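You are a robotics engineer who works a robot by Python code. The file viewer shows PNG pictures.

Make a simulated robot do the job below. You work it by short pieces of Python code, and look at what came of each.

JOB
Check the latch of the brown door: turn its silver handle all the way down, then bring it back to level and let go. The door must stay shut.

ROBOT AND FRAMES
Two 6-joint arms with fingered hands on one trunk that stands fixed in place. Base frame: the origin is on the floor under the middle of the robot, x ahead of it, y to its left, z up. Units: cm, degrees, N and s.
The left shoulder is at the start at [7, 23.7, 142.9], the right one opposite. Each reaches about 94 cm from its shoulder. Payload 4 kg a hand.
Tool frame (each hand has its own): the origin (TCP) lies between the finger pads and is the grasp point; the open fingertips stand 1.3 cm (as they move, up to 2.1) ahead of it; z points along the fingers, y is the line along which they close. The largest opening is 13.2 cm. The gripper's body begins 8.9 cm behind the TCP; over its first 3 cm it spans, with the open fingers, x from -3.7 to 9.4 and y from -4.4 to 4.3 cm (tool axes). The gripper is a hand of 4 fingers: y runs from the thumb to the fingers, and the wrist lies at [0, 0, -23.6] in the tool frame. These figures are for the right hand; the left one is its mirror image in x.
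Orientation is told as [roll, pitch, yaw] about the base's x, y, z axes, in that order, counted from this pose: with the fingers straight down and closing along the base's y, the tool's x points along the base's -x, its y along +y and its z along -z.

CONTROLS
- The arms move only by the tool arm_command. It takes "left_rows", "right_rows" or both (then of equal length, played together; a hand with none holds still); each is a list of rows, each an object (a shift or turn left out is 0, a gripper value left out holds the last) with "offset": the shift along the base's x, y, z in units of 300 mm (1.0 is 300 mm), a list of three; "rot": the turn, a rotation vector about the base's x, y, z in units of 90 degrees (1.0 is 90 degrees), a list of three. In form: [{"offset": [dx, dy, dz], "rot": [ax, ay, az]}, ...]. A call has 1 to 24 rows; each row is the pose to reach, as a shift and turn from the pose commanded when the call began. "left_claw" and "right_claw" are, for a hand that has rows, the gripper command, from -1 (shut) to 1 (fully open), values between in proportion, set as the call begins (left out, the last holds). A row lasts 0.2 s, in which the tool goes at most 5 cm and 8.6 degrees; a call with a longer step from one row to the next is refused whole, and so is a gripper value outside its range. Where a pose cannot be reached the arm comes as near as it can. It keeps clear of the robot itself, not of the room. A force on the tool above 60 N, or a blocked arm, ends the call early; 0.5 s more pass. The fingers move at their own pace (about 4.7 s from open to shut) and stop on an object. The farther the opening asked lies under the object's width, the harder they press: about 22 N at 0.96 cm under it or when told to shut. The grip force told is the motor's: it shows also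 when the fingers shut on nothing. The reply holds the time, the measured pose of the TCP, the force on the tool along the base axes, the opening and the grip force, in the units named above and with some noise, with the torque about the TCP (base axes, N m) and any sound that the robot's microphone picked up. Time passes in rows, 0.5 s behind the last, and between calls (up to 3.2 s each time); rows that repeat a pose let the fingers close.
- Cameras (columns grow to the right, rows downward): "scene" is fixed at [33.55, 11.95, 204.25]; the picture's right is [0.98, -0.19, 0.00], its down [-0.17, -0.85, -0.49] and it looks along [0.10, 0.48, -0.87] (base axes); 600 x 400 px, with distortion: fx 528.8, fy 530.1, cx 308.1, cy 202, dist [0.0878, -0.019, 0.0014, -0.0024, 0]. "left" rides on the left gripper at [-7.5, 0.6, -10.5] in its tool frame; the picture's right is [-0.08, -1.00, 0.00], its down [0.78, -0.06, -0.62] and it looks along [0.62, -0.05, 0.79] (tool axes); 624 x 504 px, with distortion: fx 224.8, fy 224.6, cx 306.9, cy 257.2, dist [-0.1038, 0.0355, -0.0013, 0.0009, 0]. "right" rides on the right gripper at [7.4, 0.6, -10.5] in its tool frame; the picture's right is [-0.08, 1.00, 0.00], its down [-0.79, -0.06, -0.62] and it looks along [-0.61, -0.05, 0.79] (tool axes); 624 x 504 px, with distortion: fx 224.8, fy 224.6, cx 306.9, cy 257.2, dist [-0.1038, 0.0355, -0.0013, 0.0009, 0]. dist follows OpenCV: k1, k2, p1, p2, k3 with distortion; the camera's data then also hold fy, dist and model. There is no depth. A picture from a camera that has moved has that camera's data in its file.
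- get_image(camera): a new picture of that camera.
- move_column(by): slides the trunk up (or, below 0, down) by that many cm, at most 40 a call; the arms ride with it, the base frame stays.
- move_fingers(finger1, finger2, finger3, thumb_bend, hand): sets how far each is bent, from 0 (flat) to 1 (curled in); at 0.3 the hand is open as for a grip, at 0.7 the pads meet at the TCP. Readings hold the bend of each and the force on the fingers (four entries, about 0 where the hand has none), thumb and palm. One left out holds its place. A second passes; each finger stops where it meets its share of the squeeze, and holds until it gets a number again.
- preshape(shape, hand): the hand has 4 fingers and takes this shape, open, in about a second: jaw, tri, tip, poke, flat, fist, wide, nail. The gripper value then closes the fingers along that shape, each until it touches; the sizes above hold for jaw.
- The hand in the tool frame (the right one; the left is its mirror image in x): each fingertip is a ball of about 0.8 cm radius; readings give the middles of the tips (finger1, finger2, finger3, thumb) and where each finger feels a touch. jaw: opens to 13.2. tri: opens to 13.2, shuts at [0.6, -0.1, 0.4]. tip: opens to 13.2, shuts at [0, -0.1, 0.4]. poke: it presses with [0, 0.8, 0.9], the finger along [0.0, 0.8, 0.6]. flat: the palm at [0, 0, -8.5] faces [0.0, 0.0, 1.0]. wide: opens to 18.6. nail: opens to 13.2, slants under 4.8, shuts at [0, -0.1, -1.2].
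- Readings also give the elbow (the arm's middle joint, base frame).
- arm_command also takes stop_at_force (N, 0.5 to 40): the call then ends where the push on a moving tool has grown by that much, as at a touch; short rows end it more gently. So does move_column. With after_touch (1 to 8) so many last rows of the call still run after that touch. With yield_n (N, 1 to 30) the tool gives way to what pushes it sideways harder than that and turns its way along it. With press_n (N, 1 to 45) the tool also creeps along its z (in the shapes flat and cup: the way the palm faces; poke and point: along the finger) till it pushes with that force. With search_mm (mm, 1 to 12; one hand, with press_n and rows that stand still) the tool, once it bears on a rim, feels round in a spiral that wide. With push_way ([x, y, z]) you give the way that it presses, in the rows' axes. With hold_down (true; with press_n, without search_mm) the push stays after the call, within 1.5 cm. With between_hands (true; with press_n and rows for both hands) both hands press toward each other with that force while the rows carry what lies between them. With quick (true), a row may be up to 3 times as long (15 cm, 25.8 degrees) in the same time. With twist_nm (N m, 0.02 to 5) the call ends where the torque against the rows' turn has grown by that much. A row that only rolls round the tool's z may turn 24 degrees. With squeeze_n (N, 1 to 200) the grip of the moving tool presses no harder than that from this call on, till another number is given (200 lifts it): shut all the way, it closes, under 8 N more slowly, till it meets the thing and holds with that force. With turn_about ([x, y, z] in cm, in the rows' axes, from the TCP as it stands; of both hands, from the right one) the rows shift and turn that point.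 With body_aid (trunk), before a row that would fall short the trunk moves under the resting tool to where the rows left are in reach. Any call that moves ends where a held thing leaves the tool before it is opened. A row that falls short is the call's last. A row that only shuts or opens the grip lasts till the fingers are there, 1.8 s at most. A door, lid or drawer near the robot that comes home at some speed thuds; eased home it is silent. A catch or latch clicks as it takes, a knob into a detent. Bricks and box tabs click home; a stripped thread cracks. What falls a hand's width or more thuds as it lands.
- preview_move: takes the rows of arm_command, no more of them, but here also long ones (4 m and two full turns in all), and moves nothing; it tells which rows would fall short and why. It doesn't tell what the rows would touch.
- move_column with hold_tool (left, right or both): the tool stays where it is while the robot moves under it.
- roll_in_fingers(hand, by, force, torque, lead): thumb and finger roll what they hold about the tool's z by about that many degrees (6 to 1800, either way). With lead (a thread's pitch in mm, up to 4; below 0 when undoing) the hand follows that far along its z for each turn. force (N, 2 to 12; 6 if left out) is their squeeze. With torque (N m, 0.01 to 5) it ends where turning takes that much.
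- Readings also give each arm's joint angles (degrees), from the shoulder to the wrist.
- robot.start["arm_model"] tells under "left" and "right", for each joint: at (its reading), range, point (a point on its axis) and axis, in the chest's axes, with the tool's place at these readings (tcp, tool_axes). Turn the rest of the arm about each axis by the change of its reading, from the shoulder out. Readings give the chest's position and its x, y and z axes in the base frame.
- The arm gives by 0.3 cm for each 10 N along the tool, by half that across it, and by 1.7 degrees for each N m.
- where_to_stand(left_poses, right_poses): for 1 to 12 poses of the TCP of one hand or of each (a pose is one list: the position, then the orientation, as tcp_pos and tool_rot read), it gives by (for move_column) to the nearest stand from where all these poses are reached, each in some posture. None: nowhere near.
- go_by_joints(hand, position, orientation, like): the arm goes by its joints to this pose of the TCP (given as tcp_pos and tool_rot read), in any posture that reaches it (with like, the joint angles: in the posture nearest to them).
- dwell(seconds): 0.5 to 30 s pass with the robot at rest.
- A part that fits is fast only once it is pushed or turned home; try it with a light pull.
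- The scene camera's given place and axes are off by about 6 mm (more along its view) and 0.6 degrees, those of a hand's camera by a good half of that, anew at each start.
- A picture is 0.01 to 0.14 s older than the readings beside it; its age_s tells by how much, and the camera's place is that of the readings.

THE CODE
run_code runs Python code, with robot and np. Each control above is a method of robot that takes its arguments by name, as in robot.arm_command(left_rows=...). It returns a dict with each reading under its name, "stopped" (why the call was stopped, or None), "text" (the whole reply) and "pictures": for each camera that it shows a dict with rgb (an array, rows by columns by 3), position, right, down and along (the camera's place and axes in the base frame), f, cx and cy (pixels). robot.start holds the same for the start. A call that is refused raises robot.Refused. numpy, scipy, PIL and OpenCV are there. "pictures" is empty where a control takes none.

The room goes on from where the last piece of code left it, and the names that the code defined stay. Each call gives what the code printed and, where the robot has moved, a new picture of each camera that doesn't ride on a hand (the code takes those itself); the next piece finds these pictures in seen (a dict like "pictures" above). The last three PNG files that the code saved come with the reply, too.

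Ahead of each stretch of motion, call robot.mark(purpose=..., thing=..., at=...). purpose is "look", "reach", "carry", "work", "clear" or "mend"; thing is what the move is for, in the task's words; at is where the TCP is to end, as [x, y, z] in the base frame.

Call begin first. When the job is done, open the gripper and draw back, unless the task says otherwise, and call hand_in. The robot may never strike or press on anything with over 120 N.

Request:
begin()

```text
The code runs in /workdir/runs/start0.
time: 0.0
left_tcp_pos: [38.34, 40.12, 117.34]
left_tool_rot: [0.0, 0.0, 0.0]
left_wrist_force: [0.1, -0.2, -0.1]
left_ft_torque: [0.01, 0.02, -0.01]
left_grip_width: 13.16
left_finger_force: 0.1
left_shape: jaw
left_bend: [0.3, 0.3, 0.3, 0.3]
left_finger forces: [0.0, 0.0, 0.0, 0.1, 0.0, 0.0]
left_fingertips: [[-2.31, 7.4, 0.46], [0.03, 7.37, 0.6], [2.29, 7.35, 0.53], [0.01, -7.64, 0.46]]
left_joint angles: [-2.8, 88.7, 0.0, 129.8, -92.8, 88.7, -50.2]
left_elbow: [10.03, 59.41, 141.79]
right_tcp_pos: [69.93, -23.6, 111.15]
right_tool_rot: [0.0, 0.0, 0.1]
right_wrist_force: [-0.2, -0.9, -0.2]
right_ft_torque: [-0.03, -0.01, -0.02]
right_grip_width: 13.19
right_finger_force: 0.0
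right_shape: jaw
right_bend: [0.3, 0.3, 0.3, 0.3]
right_finger forces: [0.0, 0.0, 0.0, 0.0, 0.0, 0.1]
right_fingertips: [[2.32, 7.44, 0.49], [0.03, 7.46, 0.43], [-2.24, 7.44, 0.45], [-0.01, -7.47, 0.33]]
right_joint angles: [52.7, 0.0, 0.0, 61.4, 0.0, -114.2, -90.0]
right_elbow: [37.17, -23.79, 123.75]
trunk travel left (down, up): [-91.1, 2.9]
chest position: [0.06, 0.06, 142.85]
chest axes: [[1.0, 0.0, -0.0003], [0.0, 1.0, -0.0001], [0.0003, 0.0001, 1.0]]
at 0 s; pictures: scene
```

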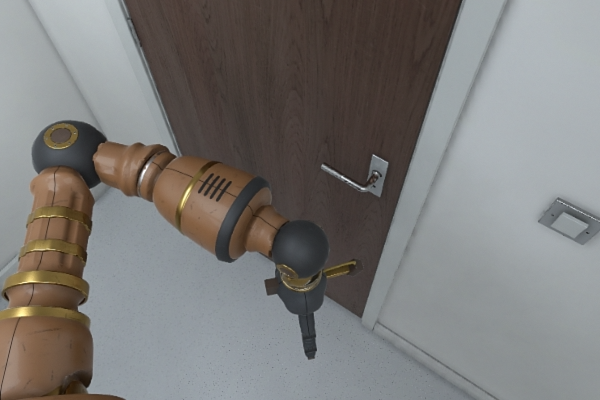

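```python
from PIL import Image
import cv2
print(robot.start.keys())
print(robot.start['arm_model'])
P={}
for c in ['scene','left','right']:
    r=robot.get_image(camera=c)
    p=r['pictures'][c]
    P[c]=p
    print(c,{k:v for k,v in p.items() if k!='rgb'})
    im=Image.fromarray(p['rgb']); im.resize((im.width*2,im.height*2),Image.LANCZOS).save(c+'0.png')
```

```text
dict_keys(['stopped', 'text', 'time', 'left_tcp_pos', 'left_tool_rot', 'left_wrist_force', 'left_ft_torque', 'left_grip_width', 'left_finger_force', 'left_shape', 'left_bend', 'left_finger forces', 'left_fingertips', 'left_joint angles', 'left_elbow', 'right_tcp_pos', 'right_tool_rot', 'right_wrist_force', 'right_ft_torque', 'right_grip_width', 'right_finger_force', 'right_shape', 'right_bend', 'right_finger forces', 'right_fingertips', 'right_joint angles', 'right_elbow', 'trunk travel left (down, up)', 'chest position', 'chest axes', 'pictures', 'arm_model'])
{'left': {'at': [-2.77, 88.71, 0.0, 129.77, -92.76, 88.71, -50.23], 'range': [[-66.0, 170.0], [-23.0, 147.0], [0.0, 0.0], [2.0, 144.0], [-164.0, 164.0], [-115.0, 115.0], [-172.0, 172.0]], 'point': [[6.95, 16.36, 0.03], [6.95, 23.66, 0.03], [6.94, 34.41, -0.21], [10.04, 59.49, -0.92], [20.43, 54.9, -1.32], [38.28, 40.05, -1.84], [38.28, 40.05, -7.34]], 'axis': [[0.0, -1.0, -0.0001], [0.9989, 0.0, -0.0479], [0.0, 0.0, 0.0], [-0.0479, -0.0224, -0.9986], [-0.7685, 0.6395, 0.0225], [0.6397, 0.7687, 0.0003], [-0.0001, -0.0003, 1.0]], 'slides': [False, False, False, False, False, False, False], 'tcp': [38.29, 40.05, -25.48], 'tool_axes': [[-1.0, 0.0, -0.0001], [0.0, 1.0, 0.0003], [0.0001, 0.0003, -1.0]]}, 'right': {'at': [52.72, 0.0, 0.0, 61.44, -0.01, -114.15, -90.0], 'range': [[-66.0, 170.0], [-23.0, 147.0], [0.0, 0.0], [2.0, 144.0], [-164.0, 164.0], [-115.0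, 115.0], [-172.0, 172.0]], 'point': [[6.95, -16.39, 0.03], [6.95, -23.69, 0.03], [15.51, -23.69, -6.48], [37.37, -23.69, -19.19], [48.62, -23.69, -17.56], [69.81, -23.69, -8.05], [69.82, -23.69, -13.55]], 'axis': [[0.0, -1.0, -0.0001], [-0.6055, 0.0001, -0.7958], [0.0, 0.0, 0.0], [0.0, -1.0, -0.0001], [0.9123, -0.0001, 0.4095], [-0.0001, -1.0, 0.0], [0.0004, 0.0, -1.0]], 'slides': [False, False, False, False, False, False, False], 'tcp': [69.82, -23.69, -31.69], 'tool_axes': [[-1.0, 0.0, -0.0004], [0.0, 1.0, 0.0], [0.0004, 0.0, -1.0]]}}
scene {'position': array([ 33.55,  11.95, 204.25]), 'right': array([ 0.981, -0.194,  0.   ]), 'down': array([-0.1691, -0.8549, -0.4904]), 'along': array([ 0.0952,  0.4811, -0.8715]), 'f': 528.8, 'cx': 308.1, 'cy': 202.0, 'fy': 530.1, 'dist': array([ 0.0878, -0.019 ,  0.0014, -0.0024,  0.    ]), 'model': 'radial', 'age_s': 0.1}
left {'position': array([ 45.77,  40.72, 127.7 ]), 'right': array([ 7.650e-02, -9.971e-01, -7.000e-04]), 'down': array([-0.7849, -0.0606,  0.6166]), 'along': array([-0.6148, -0.0465, -0.7873]), 'f': 224.8, 'cx': 306.9, 'cy': 257.2, 'fy': 224.6, 'dist': array([-0.1038,  0.0355, -0.0013,  0.0009,  0.    ]), 'model': 'radial', 'age_s': 0.117}
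right {'position': array([ 62.51, -23.03, 121.44]), 'right': array([ 7.820e-02,  9.969e-01, -4.000e-04]), 'down': array([ 0.7846, -0.0612,  0.617 ]), 'along': array([ 0.6152, -0.0486, -0.7869]), 'f': 224.8, 'cx': 306.9, 'cy': 257.2, 'fy': 224.6, 'dist': array([-0.1038,  0.0355, -0.0013,  0.0009,  0.    ]), 'model': 'radial', 'age_s': 0.117}
at 0 s; pictures: scene0.png, left0.png, right0.png
```

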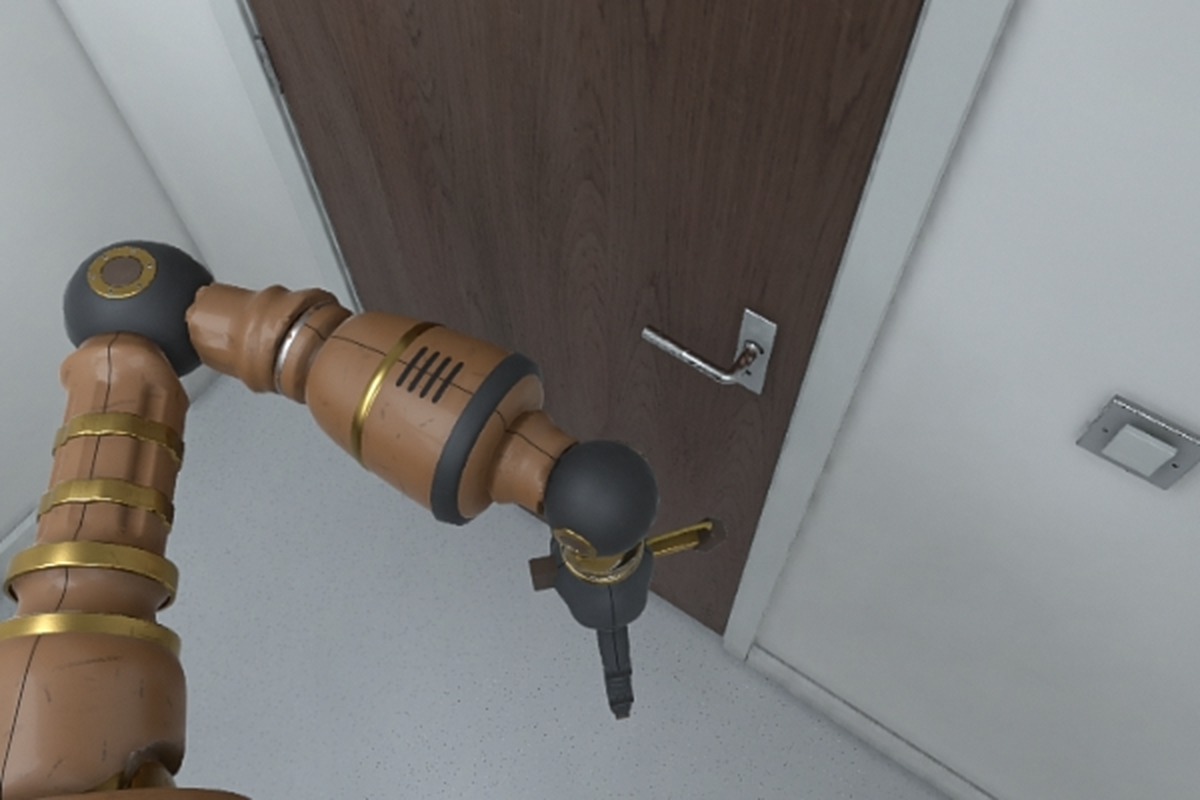

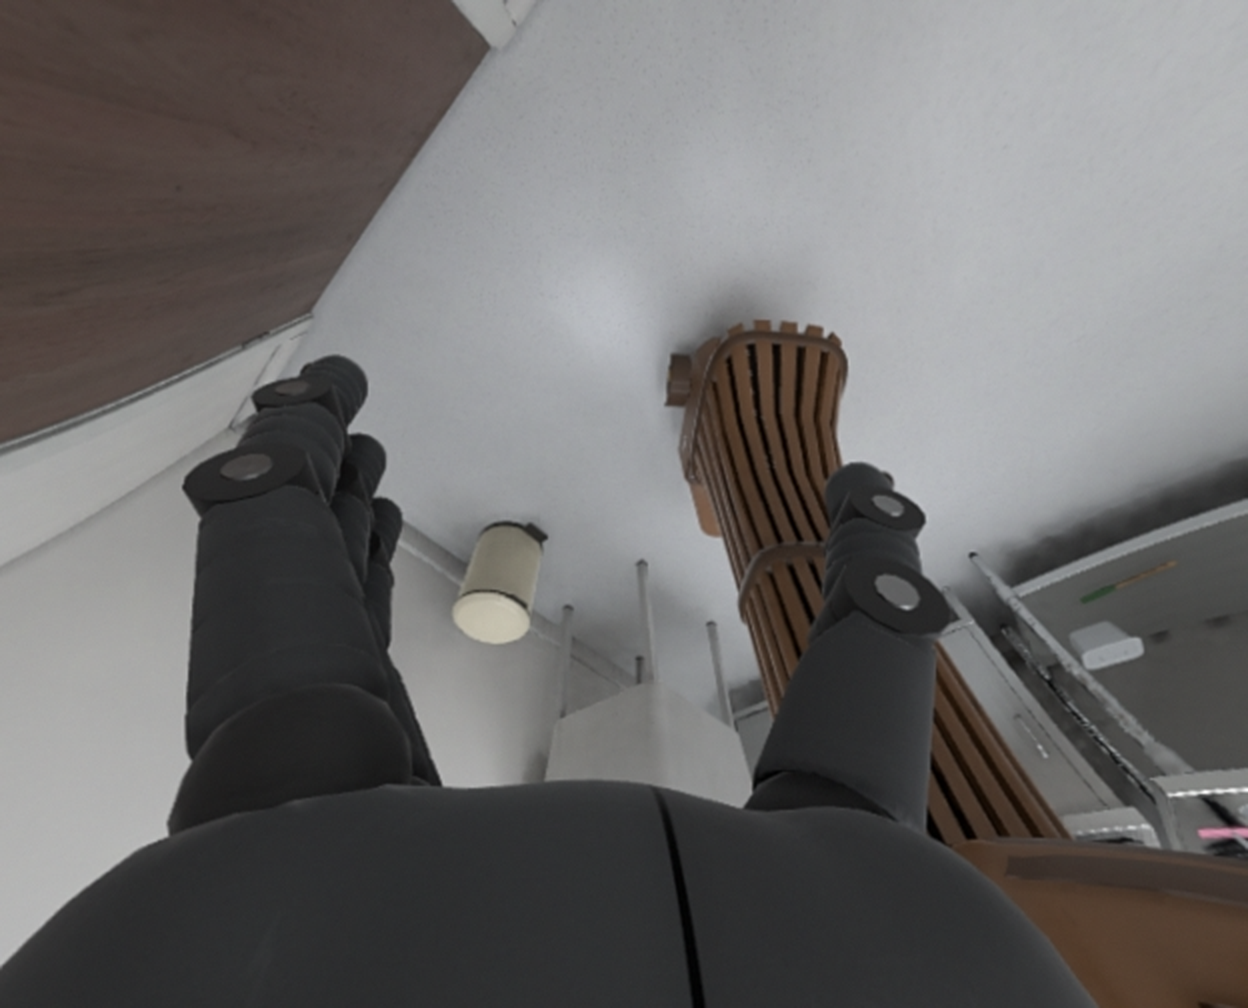

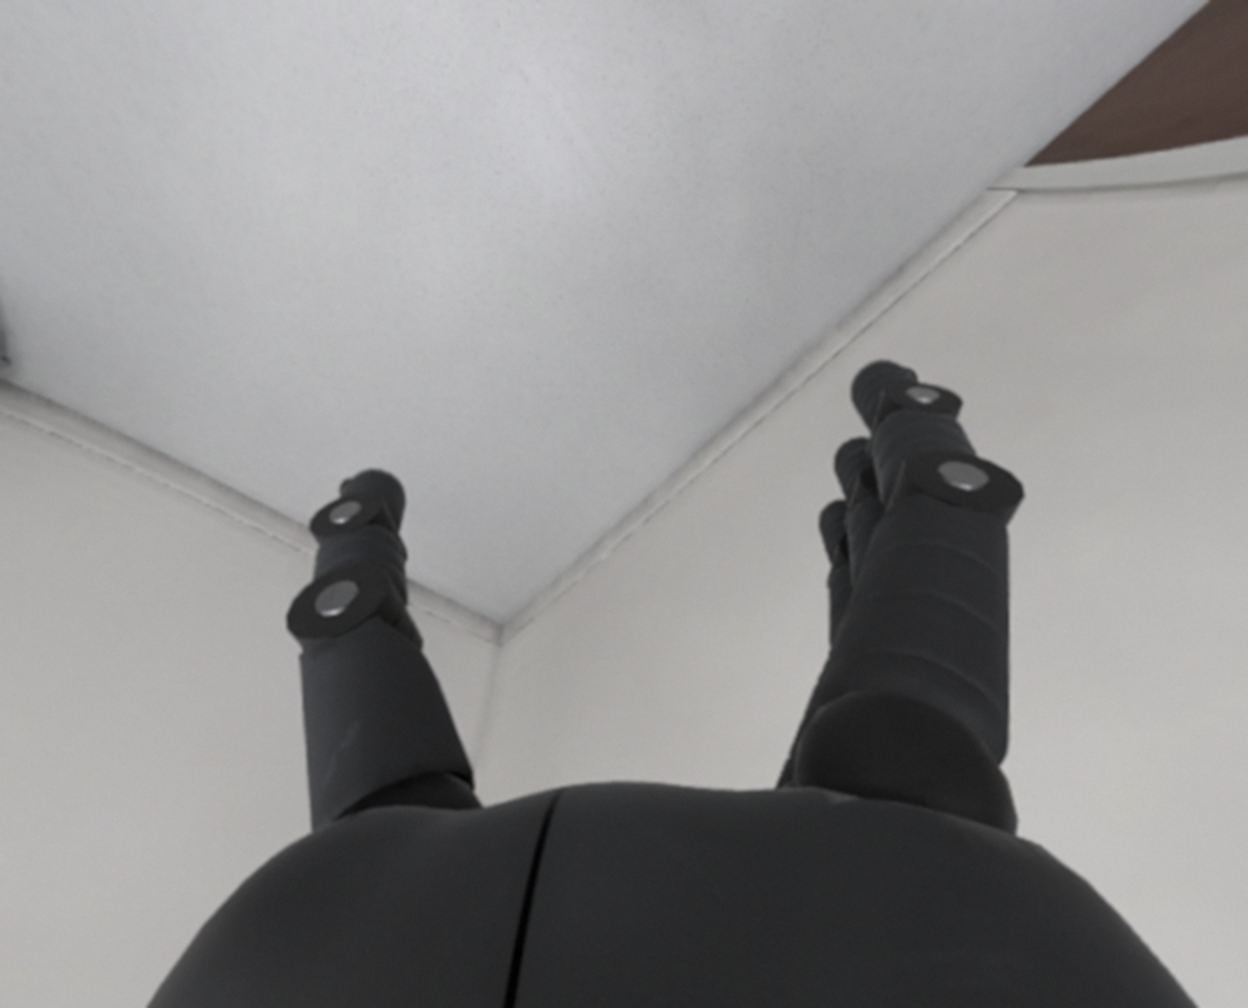

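```python
def ray(p,u,v):
    K=np.array([[p['f'],0,p['cx']],[0,p['fy'],p['cy']],[0,0,1]])
    n=cv2.undistortPointsIter(np.array([[[u,v]]],float),K,np.array(p['dist']),None,None,(3,100,1e-9))[0,0]
    d=n[0]*p['right']+n[1]*p['down']+p['along']
    return np.array(p['position'],float),d/np.linalg.norm(d)
def proj(p,X):
    X=np.atleast_2d(X)-p['position']
    c=np.stack([X@p['right'],X@p['down'],X@p['along']],1)
    K=np.array([[p['f'],0,p['cx']],[0,p['fy'],p['cy']],[0,0,1]])
    return cv2.projectPoints(c,np.zeros(3),np.zeros(3),K,np.array(p['dist']))[0][:,0]
def onz(p,u,v,z=0):
    o,d=ray(p,u,v); return o+d*(z-o[2])/d[2]
def onplane(p,u,v,n,c):
    o,d=ray(p,u,v); return o+d*(c-o@n)/(d@n)
np.set_printoptions(precision=2,suppress=True)
for c,pts in {'scene':[(724,637),(650,590),(520,507),(747,660),(940,798)],'left':[(492,48),(312,313),(400,180)],'right':[(1025,166),(1208,2),(500,625)]}.items():
    for u,v in pts: print(c,u,v,onz(P[c],u/2-.25,v/2-.25))
def crop(p,x0,y0,x1,y1,s,name):
    Image.fromarray(p['rgb'][y0:y1,x0:x1]).resize(((x1-x0)*s,(y1-y0)*s),Image.BICUBIC).save(name)
crop(P['scene'],305,135,425,215,10,'c.png')
```

```text
scene 724 637 [66.42 69.36  0.  ]
scene 650 590 [54.16 81.51  0.  ]
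scene 520 507 [ 31.2 104.5   0. ]
scene 747 660 [69.69 64.14  0.  ]
scene 940 798 [97.47 33.62  0.  ]
left 492 48 [66.62 67.97 -0.  ]
left 312 313 [ 10.77 122.79   0.  ]
left 400 180 [42.76 91.71  0.  ]
right 1025 166 [66.06 68.47  0.  ]
right 1208 2 [48.86 85.17  0.  ]
right 500 625 [214.02 -84.57  -0.  ]
at 0 s; pictures: c.png
```

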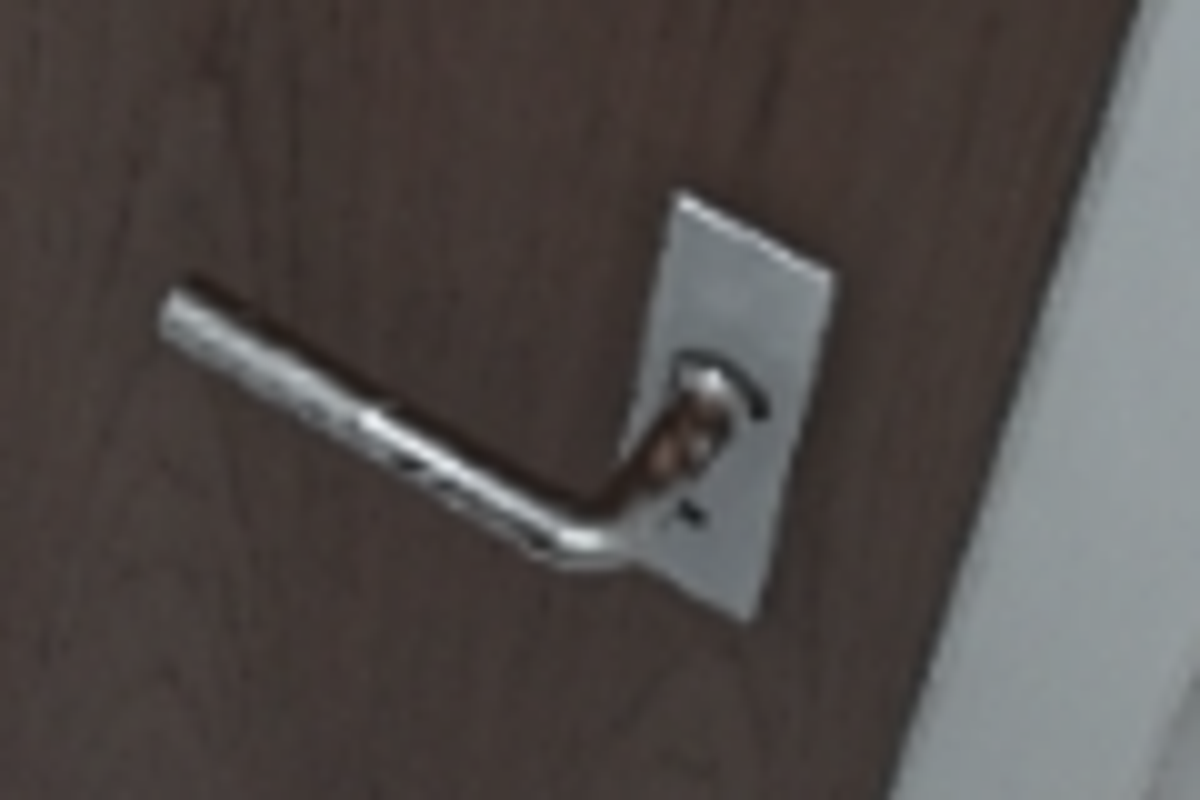

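```python
a=np.radians(45.5); n=np.array([np.cos(a),np.sin(a),0]); t=np.array([-n[1],n[0],0]); Z=np.array([0,0,1.])
c0=95.1
S=P['scene']
def cp(u,v): return 305+u/10-.5,135+v/10-.5
def dc(X): return np.array([X@n,X@t,X[2]])
for nm,uv in {'tl':(680,192),'tr':(836,272),'br':(750,625),'rose':(715,410),'key':(690,515),'edge':(1010,420)}.items():
    X=onplane(S,*cp(*uv),n,c0-0.5); print(nm,X,dc(X))
zs=onplane(S,*cp(715,410),n,c0-1)[2]
for nm,uv in {'tip':(177,305),'bend':(590,535),'mid':(380,425)}.items():
    X=onz(S,*cp(*uv),zs); print(nm,X,dc(X))
print(dc(np.array(robot.start['left_tcp_pos'])),dc(np.array(robot.start['left_elbow'])),dc(np.array([7,23.7,142.9])))
crop(P['scene'],90,0,210,120,8,'c.png')
crop(P['left'],0,0,290,260,4,'c2.png')
```

```text
tl [ 60.05  73.62 108.99] [ 94.6    8.78 108.99]
tr [ 62.8   70.92 109.04] [ 94.6    4.92 109.04]
br [62.76 70.96 93.77] [94.6   4.97 93.77]
rose [ 61.34  72.35 101.71] [ 94.6    6.96 101.71]
key [61.29 72.4  97.  ] [94.6   7.03 97.  ]
edge [ 66.07  67.71 107.07] [ 94.6    0.34 107.07]
tip [ 49.73  77.02 102.53] [ 89.79  18.52 102.53]
bend [ 57.53  69.22 102.53] [ 89.7    7.48 102.53]
mid [ 53.57  72.96 102.53] [ 89.59  12.92 102.53]
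[ 55.49   0.77 117.34] [ 49.4   34.49 141.79] [ 21.81  11.62 142.9 ]
at 0 s; pictures: c.png, c2.png
```

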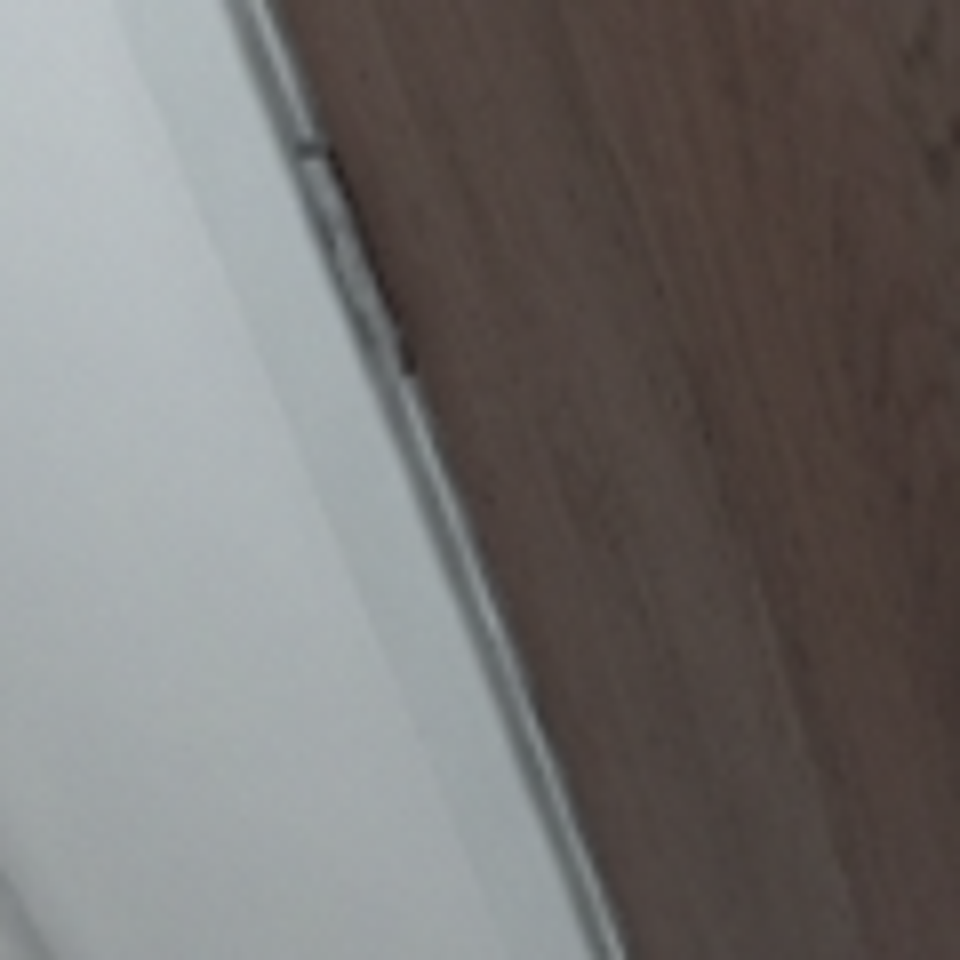

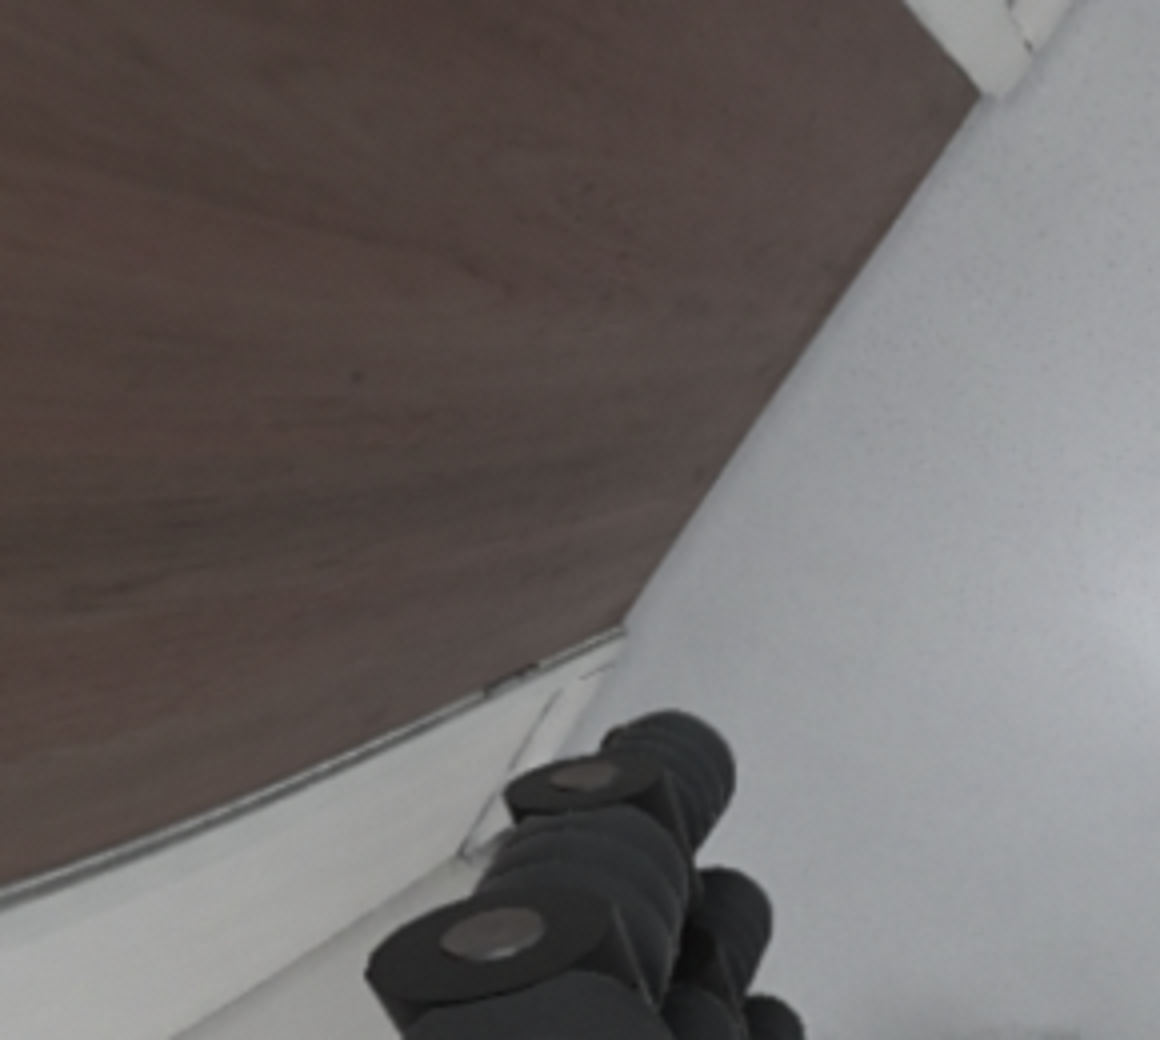

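```python
from scipy.spatial.transform import Rotation as Ro, Slerp
from scipy.optimize import least_squares
R0=np.diag([-1.,1,-1])
def Rof(rpy): return Ro.from_euler('xyz',rpy,degrees=True).as_matrix()@R0
def rpy(R): return Ro.from_matrix(R@R0.T).as_euler('xyz',degrees=True)
M=robot.start['arm_model']['left']
def fk(q,h=142.85):
    R=np.eye(3);T=np.zeros(3);pts=[]
    for i in range(7):
        ax=np.array(M['axis'][i]);p=np.array(M['point'][i])
        pts.append(R@p+T+[0,0,h])
        if np.linalg.norm(ax)<.5: continue
        Ri=Ro.from_rotvec(ax/np.linalg.norm(ax)*np.radians(q[i]-M['at'][i])).as_matrix()
        T=R@(p-Ri@p)+T;R=R@Ri
    return R@np.array(M['tcp'])+T+[0,0,h],R@np.array(M['tool_axes']).T,pts
def ik(p,R,q0,h=142.85):
    def f(q):
        a,b,_=fk(q,h); return np.r_[a-p,20*Ro.from_matrix(b@R.T).as_rotvec(),1e-4*(q-q0)]
    s=least_squares(f,q0); return s.x,np.linalg.norm(s.fun[:6])
def W(a,b,c): return a*n+b*t+c*Z
Rg=np.stack([t,Z,n],1)
p0=np.array(robot.start['left_tcp_pos']); q=np.array(robot.start['left_joint angles'])
pre=W(78,14.3,102.5)
sl=Slerp([0,1],Ro.from_matrix([R0,Rg]))
print(rpy(Rg),np.degrees(Ro.from_matrix(Rg@R0.T).magnitude()))
for s in np.linspace(0,1,11):
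    p=p0+(pre-p0)*s
    q,e=ik(p,sl(s).as_matrix(),q); pts=fk(q)[2]; print(round(s,1),q,round(e,2),dc(pts[3]),dc(pts[5]))
g=W(89.7,14.3,102.3); ax=W(89.7,7,102.3)
for th in [0,15,30,45,60]:
    Rr=Ro.from_rotvec(-n*np.radians(th)).as_matrix()
    q,e=ik(ax+Rr@(g-ax),Rr@Rg,q); pts=fk(q)[2]; print(th,q,round(e,2),dc(pts[3]),dc(pts[5]))
```

```text
[ 90.    0.  -44.5] 98.24317734223466
0.0 [ -2.74  88.57  -0.   129.61 -92.83  88.8  -50.39] 0.0 [ 49.46  34.54 141.85] [ 55.49   0.78 140.98]
0.1 [  -6.92   90.     -0.    131.57 -103.32   87.82  -51.14] 0.06 [ 49.49  34.53 142.51] [ 54.22   0.72 139.19]
0.2 [ -11.69   90.     -0.    133.22 -115.46   87.81  -51.52] 0.14 [ 49.46  34.56 142.25] [ 52.96   0.88 136.78]
0.3 [ -17.77   90.     -0.    134.22 -128.66   87.28  -51.38] 0.18 [ 49.4   34.62 141.93] [ 51.8    1.39 133.8 ]
0.4 [ -24.95   90.     -0.    134.2  -142.73   86.17  -50.63] 0.12 [ 49.3   34.72 141.57] [ 50.86   2.36 130.32]
0.5 [ -28.24   80.8    -0.    132.68 -160.42   88.38  -57.99] 0.0 [ 47.02  36.39 136.36] [ 50.25   3.72 126.42]
0.6 [ -30.45   70.37   -0.    129.22 -178.61   86.23  -66.92] 0.0 [ 43.45  37.71 130.92] [ 50.03   5.24 122.07]
0.7 [ -32.26   61.95   -0.    123.78 -195.29   79.36  -72.18] 0.0 [ 39.86  38.32 126.96] [ 50.28   7.07 117.41]
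0.8 [ -32.69   54.84   -0.    116.3  -211.16   70.2   -73.12] 0.0 [ 36.69  38.23 123.82] [ 51.06   9.21 112.53]
0.9 [ -31.35   48.98   -0.    106.73 -227.79   60.89  -68.97] 0.0 [ 34.34  37.39 121.16] [ 52.41  11.63 107.53]
1.0 [ -27.97   44.21   -0.     94.86 -247.06   53.49  -59.04] 0.0 [ 33.07  35.76 118.72] [ 54.36  14.31 102.51]
0 [  -8.44   43.03   -0.     72.53 -252.67   38.27  -54.83] 0.0 [ 38.68  29.3  116.51] [ 66.06  14.31 102.31]
15 [  -6.21   40.46   -0.     68.36 -258.55   37.12  -36.09] 0.0 [ 38.46  27.8  115.44] [ 66.06  14.06 100.42]
30 [  -3.56   37.79   -0.     64.17 -264.41   36.36  -17.67] 0.0 [ 38.38  26.04 114.42] [66.06 13.33 98.65]
45 [  -0.72   35.19   -0.     60.23 -269.74   35.99    0.11] 0.0 [ 38.43  24.13 113.56] [66.06 12.17 97.14]
60 [   2.06   32.78   -0.     56.86 -274.07   35.96   16.92] 0.0 [ 38.55  22.22 112.88] [66.06 10.66 95.98]
at 0 s; pictures: none, as the robot has not moved
```

```python
np.set_printoptions(precision=1,suppress=True,linewidth=160)
qs=np.array(robot.start['left_joint angles'])
for tilt in [20,30,40,50,60]:
  for yaw in [0,-20]:
    Rt=Ro.from_rotvec(Z*np.radians(yaw)).as_matrix()@Ro.from_rotvec(t*np.radians(tilt)).as_matrix()@Rg
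    pre=g-Rt[:,2]*9
    sl=Slerp([0,1],Ro.from_matrix([R0,Rt])); q=qs.copy(); Q=[]
    for s in np.linspace(0,1,11):
        q,e=ik(p0+(pre-p0)*s,sl(s).as_matrix(),q);Q.append(q)
    print('tilt',tilt,'yaw',yaw,dc(Rt[:,2]),'pre',q,'min q5',np.min(Q,0)[4])
    for th in [0,15,30,45,60]:
        Rr=Ro.from_rotvec(-n*np.radians(th)).as_matrix()
        q,e=ik(ax+Rr@(g-ax),Rr@Rt,q); pts=fk(q)[2]; print('   ',th,q,round(e,2),dc(pts[3]),dc(pts[5]))
```

```text
tilt 20 yaw 0 [ 0.9  0.  -0.3] pre [ -36.3   71.7    0.   105.1 -202.4   56.5  -66.2] min q5 -202.41843369706388
    0 [ -13.3   54.4    0.    84.1 -202.9   38.5  -88.2] 0.0 [ 41.3  33.3 121.8] [ 67.5  14.3 110.4]
    15 [ -13.8   53.2    0.    80.2 -209.4   30.   -68.3] 0.0 [ 40.8  33.2 121.3] [ 67.5  16.2 108.2]
    30 [ -12.6   50.4    0.    75.3 -223.3   22.1  -43.4] 0.0 [ 40.1  32.3 119.9] [ 67.5  17.4 105.7]
    45 [  -9.8   46.8    0.    69.4 -249.6   16.9   -7.4] 0.0 [ 39.6  30.7 118.2] [ 67.5  17.9 102.9]
    60 [  -6.1   42.9    0.    62.9 -283.9   17.1   36.3] 0.0 [ 39.4  28.5 116.4] [ 67.5  17.7 100. ]
tilt 20 yaw -20 [ 0.9 -0.3 -0.3] pre [ -60.2   90.     0.    94.1 -231.7   50.7  -22.2] min q5 -231.73528621239794
    0 [ -81.3  116.6    0.    78.6 -220.6   53.3    4.1] 0.0 [ 56.1  22.4 142.2] [ 68.8  21.9 110.4]
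    15 [ -95.2  123.5    0.    70.4 -219.4   64.9   29. ] 0.0 [ 56.7  18.7 138. ] [ 68.8  23.5 106.3]
    30 [-108.5  130.4    0.    60.4 -211.8   74.2   49.5] 0.0 [ 56.   15.7 132.6] [ 68.8  24.  101.9]
    45 [-120.6  136.7    0.    48.3 -200.8   79.2   67.2] 0.0 [ 53.9  13.9 126.9] [68.8 23.3 97.5]
    60 [-132.7  142.4    0.    32.2 -187.8   78.9   82.2] 0.0 [ 50.5  13.6 121.3] [68.8 21.5 93.4]
tilt 30 yaw 0 [ 0.9  0.  -0.5] pre [ -43.2   90.     0.   106.1 -183.6   56.4  -58.6] min q5 -183.5948225121193
    0 [ -12.8   59.4    0.    85.7 -180.9   41.1 -102.1] 0.0 [ 43.1  34.  124.4] [ 69.2  14.3 114.1]
    15 [ -15.3   59.5    0.    81.8 -183.    28.5  -85.8] 0.0 [ 42.5  34.5 124.5] [ 69.2  17.1 111.8]
    30 [ -14.8   56.7    0.    76.4 -192.5   16.1  -66.3] 0.0 [ 41.7  34.  123. ] [ 69.2  19.2 108.9]
    45 [ -11.9   52.2    0.    69.5 -241.     6.   -10. ] 0.0 [ 41.   32.5 120.8] [ 69.2  20.5 105.5]
    60 [  -7.2   47.2    0.    61.3 -325.8   11.8   81.8] 0.0 [ 40.6  30.  118.3] [ 69.2  20.9 101.9]
tilt 30 yaw -20 [ 0.8 -0.3 -0.5] pre [ -53.7   90.    -0.    94.7 -218.4   41.9  -35.2] min q5 -218.3689769068374
    0 [ -70.1  110.8   -0.    80.7 -223.    35.3   -3.2] 0.0 [ 54.8  25.8 144.3] [ 70.5  21.3 114.1]
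    15 [ -85.3  117.6   -0.    72.9 -231.9   49.9   29. ] 0.0 [ 56.2  21.9 141.1] [ 70.5  23.9 110. ]
    30 [-101.1  125.1   -0.    62.9 -227.2   64.7   51.6] 0.0 [ 56.4  18.2 135.9] [ 70.5  25.3 105.4]
    45 [-116.   132.2   -0.    50.3 -216.1   74.8   70.3] 0.0 [ 54.9  15.8 129.5] [ 70.5  25.5 100.5]
    60 [-131.2  138.8   -0.    32.6 -201.3   77.9   87. ] 0.0 [ 51.4  15.2 122.8] [70.5 24.4 95.8]
tilt 40 yaw 0 [ 0.8 -0.  -0.6] pre [ -34.2   90.     0.   103.4 -162.    53.2  -77.8] min q5 -161.96215956075838
    0 [ -65.4  117.5    0.    84.6 -173.7   30.7  -31.3] 0.0 [ 55.9  22.3 146.9] [ 71.6  14.3 117.5]
    15 [ -70.6  115.9    0.    80.6 -203.1   27.7    7.6] 0.0 [ 55.8  23.  145.1] [ 71.6  18.  115.1]
    30 [ -80.7  118.6    0.    74.6 -227.1   36.1   47.4] 0.0 [ 56.4  21.3 142.6] [ 71.6  20.9 111.8]
    45 [ -93.7  123.8    0.    66.6 -232.6   50.4   73.7] 0.0 [ 56.8  18.5 138.5] [ 71.6  22.9 107.9]
    60 [-107.1  129.7    0.    56.4 -227.3   63.7   93. ] 0.0 [ 56.1  16.  133.2] [ 71.6  23.8 103.6]
tilt 40 yaw -20 [ 0.7 -0.3 -0.6] pre [ -39.    90.    -0.    94.2 -170.    32.5  -83.4] min q5 -169.95683742104504
    0 [ -19.9   71.9   -0.    80.1 -137.6   21.7 -138.7] 0.0 [ 45.5  36.1 131.3] [ 72.7  20.5 117.5]
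    15 [ -18.4   66.7   -0.    72.7  -95.5    9.4 -175.5] 0.0 [ 44.2  35.8 128.4] [ 72.7  24.  113.5]
    30 [ -12.5   59.1   -0.    62.6  -27.    16.  -241.7] 0.0 [ 43.   33.8 124.2] [ 72.7  26.3 108.7]
    45 [  -3.6   51.4   -0.    49.1  -13.8   31.1 -253.1] 0.0 [ 42.9  30.  120.4] [ 72.7  27.3 103.5]
    60 [  10.5   44.2   -0.    27.7  -12.7   50.2 -254. ] 0.0 [ 45.   23.6 118.2] [72.7 26.9 98.2]
tilt 50 yaw 0 [ 0.6 -0.  -0.8] pre [ -25.4   90.     0.    97.5 -137.3   51.9 -100.9] min q5 -137.3123234706701
    0 [ -62.   117.3    0.    80.7 -147.2   19.1  -57.8] 0.0 [ 55.7  22.6 147.8] [ 74.5  14.3 120.4]
    15 [ -66.5  114.3    0.    76.6 -208.8   11.2   10.7] 0.0 [ 55.4  24.  145.9] [ 74.5  18.7 117.9]
    30 [ -77.7  116.5    0.    69.9 -253.9   26.    70.3] 0.0 [ 56.   22.5 143.2] [ 74.5  22.4 114.3]
    45 [ -93.3  121.9    0.    60.5 -252.8   46.5   90.4] 0.0 [ 56.6  19.6 138.7] [ 74.5  25.  109.9]
    60 [-110.5  128.4    0.    47.5 -241.3   63.7  105.9] 0.0 [ 55.6  17.2 132.2] [ 74.5  26.3 105. ]
tilt 50 yaw -20 [ 0.6 -0.2 -0.8] pre [ -25.    90.     0.    85.7 -112.9   38.2 -141.7] min q5 -120.99638656189292
    0 [ -10.9   69.9    0.    76.9 -121.    36.4 -159. ] 0.0 [ 46.3  34.7 130.2] [ 75.4  19.5 120.4]
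    15 [ -12.9   67.7    0.    69.8  -91.5   24.5 -180.4] 0.0 [ 45.4  34.8 128.9] [ 75.4  23.8 116.6]
    30 [  -8.3   61.1    0.    59.4  -54.2   26.4 -215.3] 0.0 [ 44.6  33.2 125.3] [ 75.4  26.9 111.7]
    45 [   1.    53.6    0.    44.4  -34.7   39.  -234.9] 0.0 [ 44.8  29.3 121.7] [ 75.4  28.6 106.3]
    60 [  23.7   45.8   -0.    10.2  -33.1   62.5 -246.4] 0.18 [ 49.1  20.4 121.3] [ 75.2  28.8 100.7]
tilt 60 yaw 0 [ 0.5 -0.  -0.9] pre [ -19.3   90.     0.    90.5 -117.1   53.4 -120.7] min q5 -117.12815888497643
    0 [ -62.6  119.8    0.    73.9  -89.6   14.7 -112.3] 0.0 [ 56.   21.1 148.3] [ 77.9  14.3 122.8]
    15 [ -67.2  116.2    0.    69.6 -518.9   -6.8  322.7] 0.0 [ 55.8  22.9 146.1] [ 77.9  19.4 120.2]
    30 [ -79.2  117.6    0.    62.  -470.1  -26.9  287.3] 0.0 [ 56.2  21.8 142.9] [ 77.9  23.6 116.4]
    45 [ -97.2  122.6    0.    50.4 -451.2  -49.6  290.4] 0.0 [ 56.4  19.4 137.4] [ 77.9  26.6 111.6]
    60 [-120.   129.1    0.    31.  -430.4  -67.4  302.5] 0.0 [ 54.2  18.3 128.9] [ 77.9  28.4 106.2]
tilt 60 yaw -20 [ 0.5 -0.2 -0.9] pre [ -19.4   90.    -0.    81.4  -98.2   47.1 -157.3] min q5 -108.82087934744403
    0 [   1.9   64.8   -0.    70.8 -119.5   54.1 -170. ] 0.0 [ 47.4  31.8 127.8] [ 78.6  18.4 122.8]
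    15 [  -2.2   65.2   -0.    63.9  -95.1   42.4 -183.5] 0.0 [ 46.7  32.6 127.7] [ 78.6  23.3 119.1]
    30 [   0.7   60.7   -0.    52.9  -69.7   41.6 -205.8] 0.0 [ 46.4  31.1 125.4] [ 78.6  27.1 114.4]
    45 [  11.1   53.9   -0.    34.7  -52.9   51.9 -225.5] 0.0 [ 47.4  26.8 122.8] [ 78.6  29.5 108.8]
    60 [  26.1   48.2   -0.    10.2  -45.8   65.3 -238.8] 1.22 [ 50.2  20.8 122.8] [ 77.2  29.6 103.7]
at 0 s; pictures: none, as the robot has not moved
```

```python
Rg=np.stack([-t,-Z,n],1)
pre=W(77.5,14.8,102.3)
qg,e=ik(pre,Rg,np.array([-28,44,0,95,-67,-53,-59.])); print(qg,e,rpy(Rg),pre)
for s in np.linspace(0,1,11):
    p,R,pts=fk(qs+(qg-qs)*s); d=(pre-p0)/np.linalg.norm(pre-p0); v=p-p0
    print(round(s,1),p,dc(p),'off line',round(np.linalg.norm(v-d*(v@d)),1),round(np.linalg.norm(p-(p0+(pre-p0)*s)),1),dc(pts[3]))
print(robot.where_to_stand(left_poses=[list(pre)+list(rpy(Rg))])['text'])
```

```text
[-29.1  44.4  -0.   95.2 -67.5 -54.1 -58.1] 7.948672598983017e-08 [-90.    0.  135.5] [ 43.8  65.7 102.3]
0.0 [ 38.3  40.  117.4] [ 55.4   0.8 117.4] off line 0.1 0.1 [ 49.5  34.5 141.9]
0.1 [ 42.2  35.8 115.3] [ 55.1  -5.  115.3] off line 5.8 7.7 [ 49.1  34.6 139. ]
0.2 [ 46.4  32.7 114.7] [ 55.8 -10.1 114.7] off line 10.7 14.3 [ 48.5  34.8 136.2]
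0.3 [ 50.6  31.5 114.8] [ 57.9 -14.  114.8] off line 14.7 19.6 [ 47.5  34.9 133.4]
0.4 [ 54.5  32.4 115.2] [ 61.3 -16.1 115.2] off line 17.8 23.1 [ 46.2  35.1 130.8]
0.5 [ 57.6  35.5 115.2] [ 65.7 -16.2 115.2] off line 19.9 24.6 [ 44.6  35.3 128.3]
0.6 [ 59.3  40.5 114.4] [ 70.5 -13.9 114.4] off line 20.4 23.9 [ 42.7  35.5 126. ]
0.7 [ 59.1  46.9 112.6] [ 74.8  -9.3 112.6] off line 18.9 21.1 [ 40.6  35.7 123.9]
0.8 [ 56.5  53.7 109.8] [ 77.9  -2.6 109.8] off line 15.0 16.0 [ 38.2  35.9 122. ]
0.9 [ 51.3  60.3 106.2] [ 79.    5.6 106.2] off line 8.7 8.9 [ 35.6  36.  120.4]
1.0 [ 43.8  65.7 102.3] [ 77.5  14.8 102.3] off line 0.0 0.0 [ 32.8  36.1 119. ]
by: 0.0
at 0 s; pictures: scene
```

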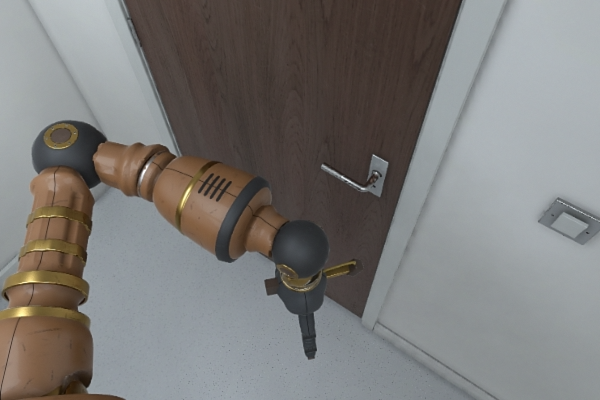

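```python
N=23
idx=[0,1,3,4,5,6]
def qpath(x,ss):
    A=np.zeros((2,7));A[:,idx]=x.reshape(2,6)
    return np.array([qs+(qg-qs)*s+A[0]*np.sin(np.pi*s)+A[1]*np.sin(2*np.pi*s) for s in ss])
def cost(x):
    Q=qpath(x,np.linspace(0,1,13)); F=[fk(q) for q in Q]
    Pp=np.array([f[0] for f in F])
    dr=[np.degrees(Ro.from_matrix(F[i+1][1]@F[i][1].T).as_rotvec()) for i in range(12)]
    return np.r_[np.diff(Pp,axis=0).ravel(),0.35*np.diff(Q,axis=0).ravel(),0.2*np.ravel(dr)]
x=least_squares(cost,np.zeros(12)).x
Q=qpath(x,np.linspace(0,1,N+1))
def mkrows(poses,pc,Rc):
    return [{'offset':[float(v) for v in (p-pc)/30],'rot':[float(v) for v in np.degrees(Ro.from_matrix(R@Rc.T).as_rotvec())/90]} for p,R in poses]
F=[fk(q) for q in Q]
for i in range(1,N+1):
    print(Q[i],dc(F[i][0]),dc(F[i][2][3]),round(np.linalg.norm(F[i][0]-F[i-1][0]),1),round(np.degrees(Ro.from_matrix(F[i][1]@F[i-1][1].T).magnitude()),1))
pc=np.array([38.35,40.1,117.35]);Rc=R0.copy()
rows1=mkrows([(f[0],f[1]) for f in F[1:]],pc,Rc)
print(robot.preview_move(left_rows=rows1)['text'])
```

```text
[ -5.3  88.9  -0.  126.3 -92.1  83.3 -50.4] [ 56.8  -0.1 116. ] [ 49.4  34.6 141.9] 2.1 4.9
[ -7.8  89.1  -0.  122.8 -91.4  77.9 -50.7] [ 58.3  -0.8 114.6] [ 49.4  34.6 141.9] 2.2 4.9
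[-10.2  89.1  -0.  119.5 -90.7  72.3 -51. ] [ 60.   -1.4 113.2] [ 49.4  34.6 141.8] 2.2 5.0
[-12.7  88.8  -0.  116.3 -89.9  66.6 -51.3] [ 61.6  -2.  111.8] [ 49.3  34.7 141.5] 2.2 5.1
[-15.2  88.3  -0.  113.2 -89.1  60.8 -51.6] [ 63.2  -2.4 110.3] [ 49.2  34.8 141.1] 2.2 5.2
[-17.6  87.5  -0.  110.4 -88.3  54.7 -51.9] [ 64.8  -2.7 108.9] [ 49.   34.9 140.4] 2.2 5.5
[-20.   86.3  -0.  107.9 -87.3  48.5 -52.3] [ 66.3  -3.  107.4] [ 48.8  35.2 139.6] 2.1 5.7
[-22.3  84.8  -0.  105.6 -86.3  42.  -52.7] [ 67.7  -3.1 106. ] [ 48.4  35.5 138.7] 2.0 6.0
[-24.5  82.9  -0.  103.6 -85.3  35.4 -53.1] [ 69.   -3.1 104.7] [ 47.8  35.8 137.6] 1.8 6.3
[-26.6  80.7  -0.  101.9 -84.2  28.7 -53.6] [ 70.2  -3.  103.5] [ 47.1  36.3 136.3] 1.7 6.7
[-28.5  78.3  -0.  100.4 -83.   21.8 -54. ] [ 71.3  -2.6 102.5] [ 46.3  36.7 135. ] 1.6 6.9
[-30.1  75.6  -0.   99.2 -81.8  14.9 -54.5] [ 72.4  -2.  101.7] [ 45.3  37.2 133.6] 1.5 7.2
[-31.5  72.7  -0.   98.2 -80.6   8.  -54.9] [ 73.4  -1.1 101. ] [ 44.1  37.7 132.2] 1.5 7.4
[-32.5  69.8  -0.   97.4 -79.3   1.2 -55.4] [ 74.4  -0.1 100.7] [ 42.9  38.1 130.8] 1.5 7.6
[-33.3  66.8  -0.   96.8 -78.   -5.5 -55.8] [ 75.3   1.2 100.5] [ 41.7  38.4 129.4] 1.6 7.7
[-33.7  63.8  -0.   96.3 -76.7 -12.1 -56.2] [ 76.1   2.7 100.5] [ 40.4  38.6 128. ] 1.7 7.8
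[-33.8  60.8  -0.   95.9 -75.4 -18.6 -56.5] [ 76.8   4.3 100.7] [ 39.1  38.6 126.6] 1.8 7.8
[-33.6  57.9  -0.   95.7 -74.  -24.8 -56.8] [ 77.4   6.  101. ] [ 37.9  38.6 125.3] 1.8 7.8
[-33.1  55.1  -0.   95.5 -72.7 -30.9 -57.1] [ 77.8   7.7 101.3] [ 36.7  38.3 124. ] 1.8 7.8
[-32.3  52.3  -0.   95.4 -71.4 -36.9 -57.4] [ 78.1   9.5 101.7] [ 35.6  38.  122.7] 1.8 7.7
[-31.4  49.6  -0.   95.3 -70.1 -42.7 -57.6] [ 78.2  11.3 102. ] [ 34.6  37.5 121.4] 1.8 7.6
[-30.3  47.   -0.   95.2 -68.8 -48.4 -57.9] [ 78.   13.  102.3] [ 33.7  36.9 120.2] 1.8 7.5
[-29.1  44.4  -0.   95.2 -67.5 -54.1 -58.1] [ 77.5  14.8 102.3] [ 32.8  36.1 119. ] 1.8 7.4
every row is in reach
left fingertips at the last pose, as now bent (base frame): [[42.4, 67.6, 94.9], [44.1, 66.0, 94.9], [45.7, 64.4, 94.9], [44.0, 65.9, 109.9]]
at 0 s; pictures: scene
```

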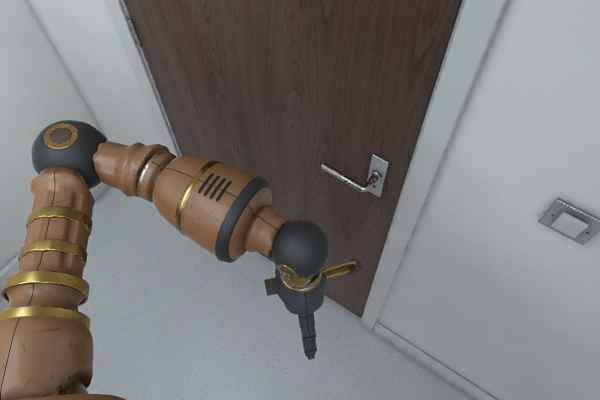

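```python
def cost2(x): return np.r_[cost(x),1.2*x[1],2*x[7]]
x=least_squares(cost2,np.zeros(12)).x
Q=qpath(x,np.linspace(0,1,N+1)); F=[fk(q) for q in Q]
print(Q[:4,1],np.array([dc(f[0]) for f in F]).max(0),np.array([dc(f[0]) for f in F]).min(0),max(np.degrees(Ro.from_matrix(F[i][1]@F[i-1][1].T).magnitude()) for i in range(1,N+1)))
rows1=mkrows([(f[0],f[1]) for f in F[1:]],pc,Rc)
pv=robot.preview_move(left_rows=rows1)['text']; print(pv)
def show(r):
    print('stopped',r['stopped'],'t',r['time'])
    with np.printoptions(precision=2):
        print('tcp',dc(np.array(r['left_tcp_pos'])),r['left_tool_rot'],'F',dc(np.array(r['left_wrist_force'])),'T',dc(np.array(r['left_ft_torque'])))
    print('w',r['left_grip_width'],r['left_finger_force'],r['left_finger forces'],r['left_bend'],r['left_joint angles'])
def snap(name,s=2):
    p=robot.get_image(camera='left')['pictures']['left']
    im=Image.fromarray(p['rgb']); im.resize((im.width*s,im.height*s),Image.LANCZOS).save(name); return p
if 'every row is in reach' in pv and max(dc(f[0])[0] for f in F)<80:
    robot.mark(purpose='reach',thing='silver handle of the brown door',at=[float(v) for v in pre])
    r=robot.arm_command(left_rows=rows1,left_claw=-0.1); print(r['text']); show(r)
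    pc,Rc=F[-1][0],F[-1][1]
    L1=snap('l1.png')
```

```text
[88.7 87.  85.2 83.5] [ 77.9  14.8 117.4] [55.4 -5.  99.8] 7.318293040400778
every row is in reach
left fingertips at the last pose, as now bent (base frame): [[42.4, 67.6, 94.9], [44.1, 66.0, 94.9], [45.7, 64.4, 94.9], [44.0, 65.9, 109.9]]
time: 5.1
left_tcp_pos: [43.67, 65.64, 102.33]
left_tool_rot: [-89.9, -0.2, 135.5]
left_wrist_force: [-0.1, 0.2, 0.6]
left_ft_torque: [0.03, 0.03, 0.03]
left_grip_width: 5.94
left_finger_force: 0.1
left_shape: jaw
left_bend: [0.52, 0.52, 0.52, 0.52]
left_finger forces: [0.0, 0.0, 0.0, 0.0, 0.0, 0.0]
left_fingertips: [[-2.32, 3.8, 0.49], [0.01, 3.81, 0.46], [2.33, 3.86, 0.54], [0.04, -3.9, 0.39]]
left_joint angles: [-29.4, 44.6, 0.0, 95.4, -67.4, -54.2, -58.1]
left_elbow: [-2.62, 48.65, 119.02]
right_tcp_pos: [69.91, -23.61, 111.16]
right_tool_rot: [0.0, 0.0, 0.1]
right_wrist_force: [-0.4, 0.0, -0.4]
right_ft_torque: [0.01, 0.0, 0.03]
right_grip_width: 13.19
right_finger_force: 0.2
right_shape: jaw
right_bend: [0.3, 0.3, 0.3, 0.3]
right_finger forces: [0.0, 0.1, 0.0, 0.0, 0.0, 0.0]
right_fingertips: [[2.32, 7.44, 0.49], [0.03, 7.46, 0.43], [-2.24, 7.44, 0.45], [-0.01, -7.47, 0.33]]
right_joint angles: [52.7, 0.0, 0.0, 61.4, 0.0, -114.2, -90.0]
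right_elbow: [37.17, -23.79, 123.75]
left joints allow a turn about the tool's z of: [110.0, -230.0]
trunk travel left (down, up): [-91.1, 2.9]
chest position: [0.05, 0.04, 142.86]
chest axes: [[1.0, 0.0, -0.0003], [0.0, 1.0, 0.0], [0.0003, 0.0, 1.0]]
stopped None t 5.1
tcp [ 77.43  14.86 102.33] [-89.9, -0.2, 135.5] F [0.07 0.21 0.6 ] T [ 0.04 -0.    0.03]
w 5.94 0.1 [0.0, 0.0, 0.0, 0.0, 0.0, 0.0] [0.52, 0.52, 0.52, 0.52] [-29.4, 44.6, 0.0, 95.4, -67.4, -54.2, -58.1]
at 5 s; pictures: scene, l1.png
```

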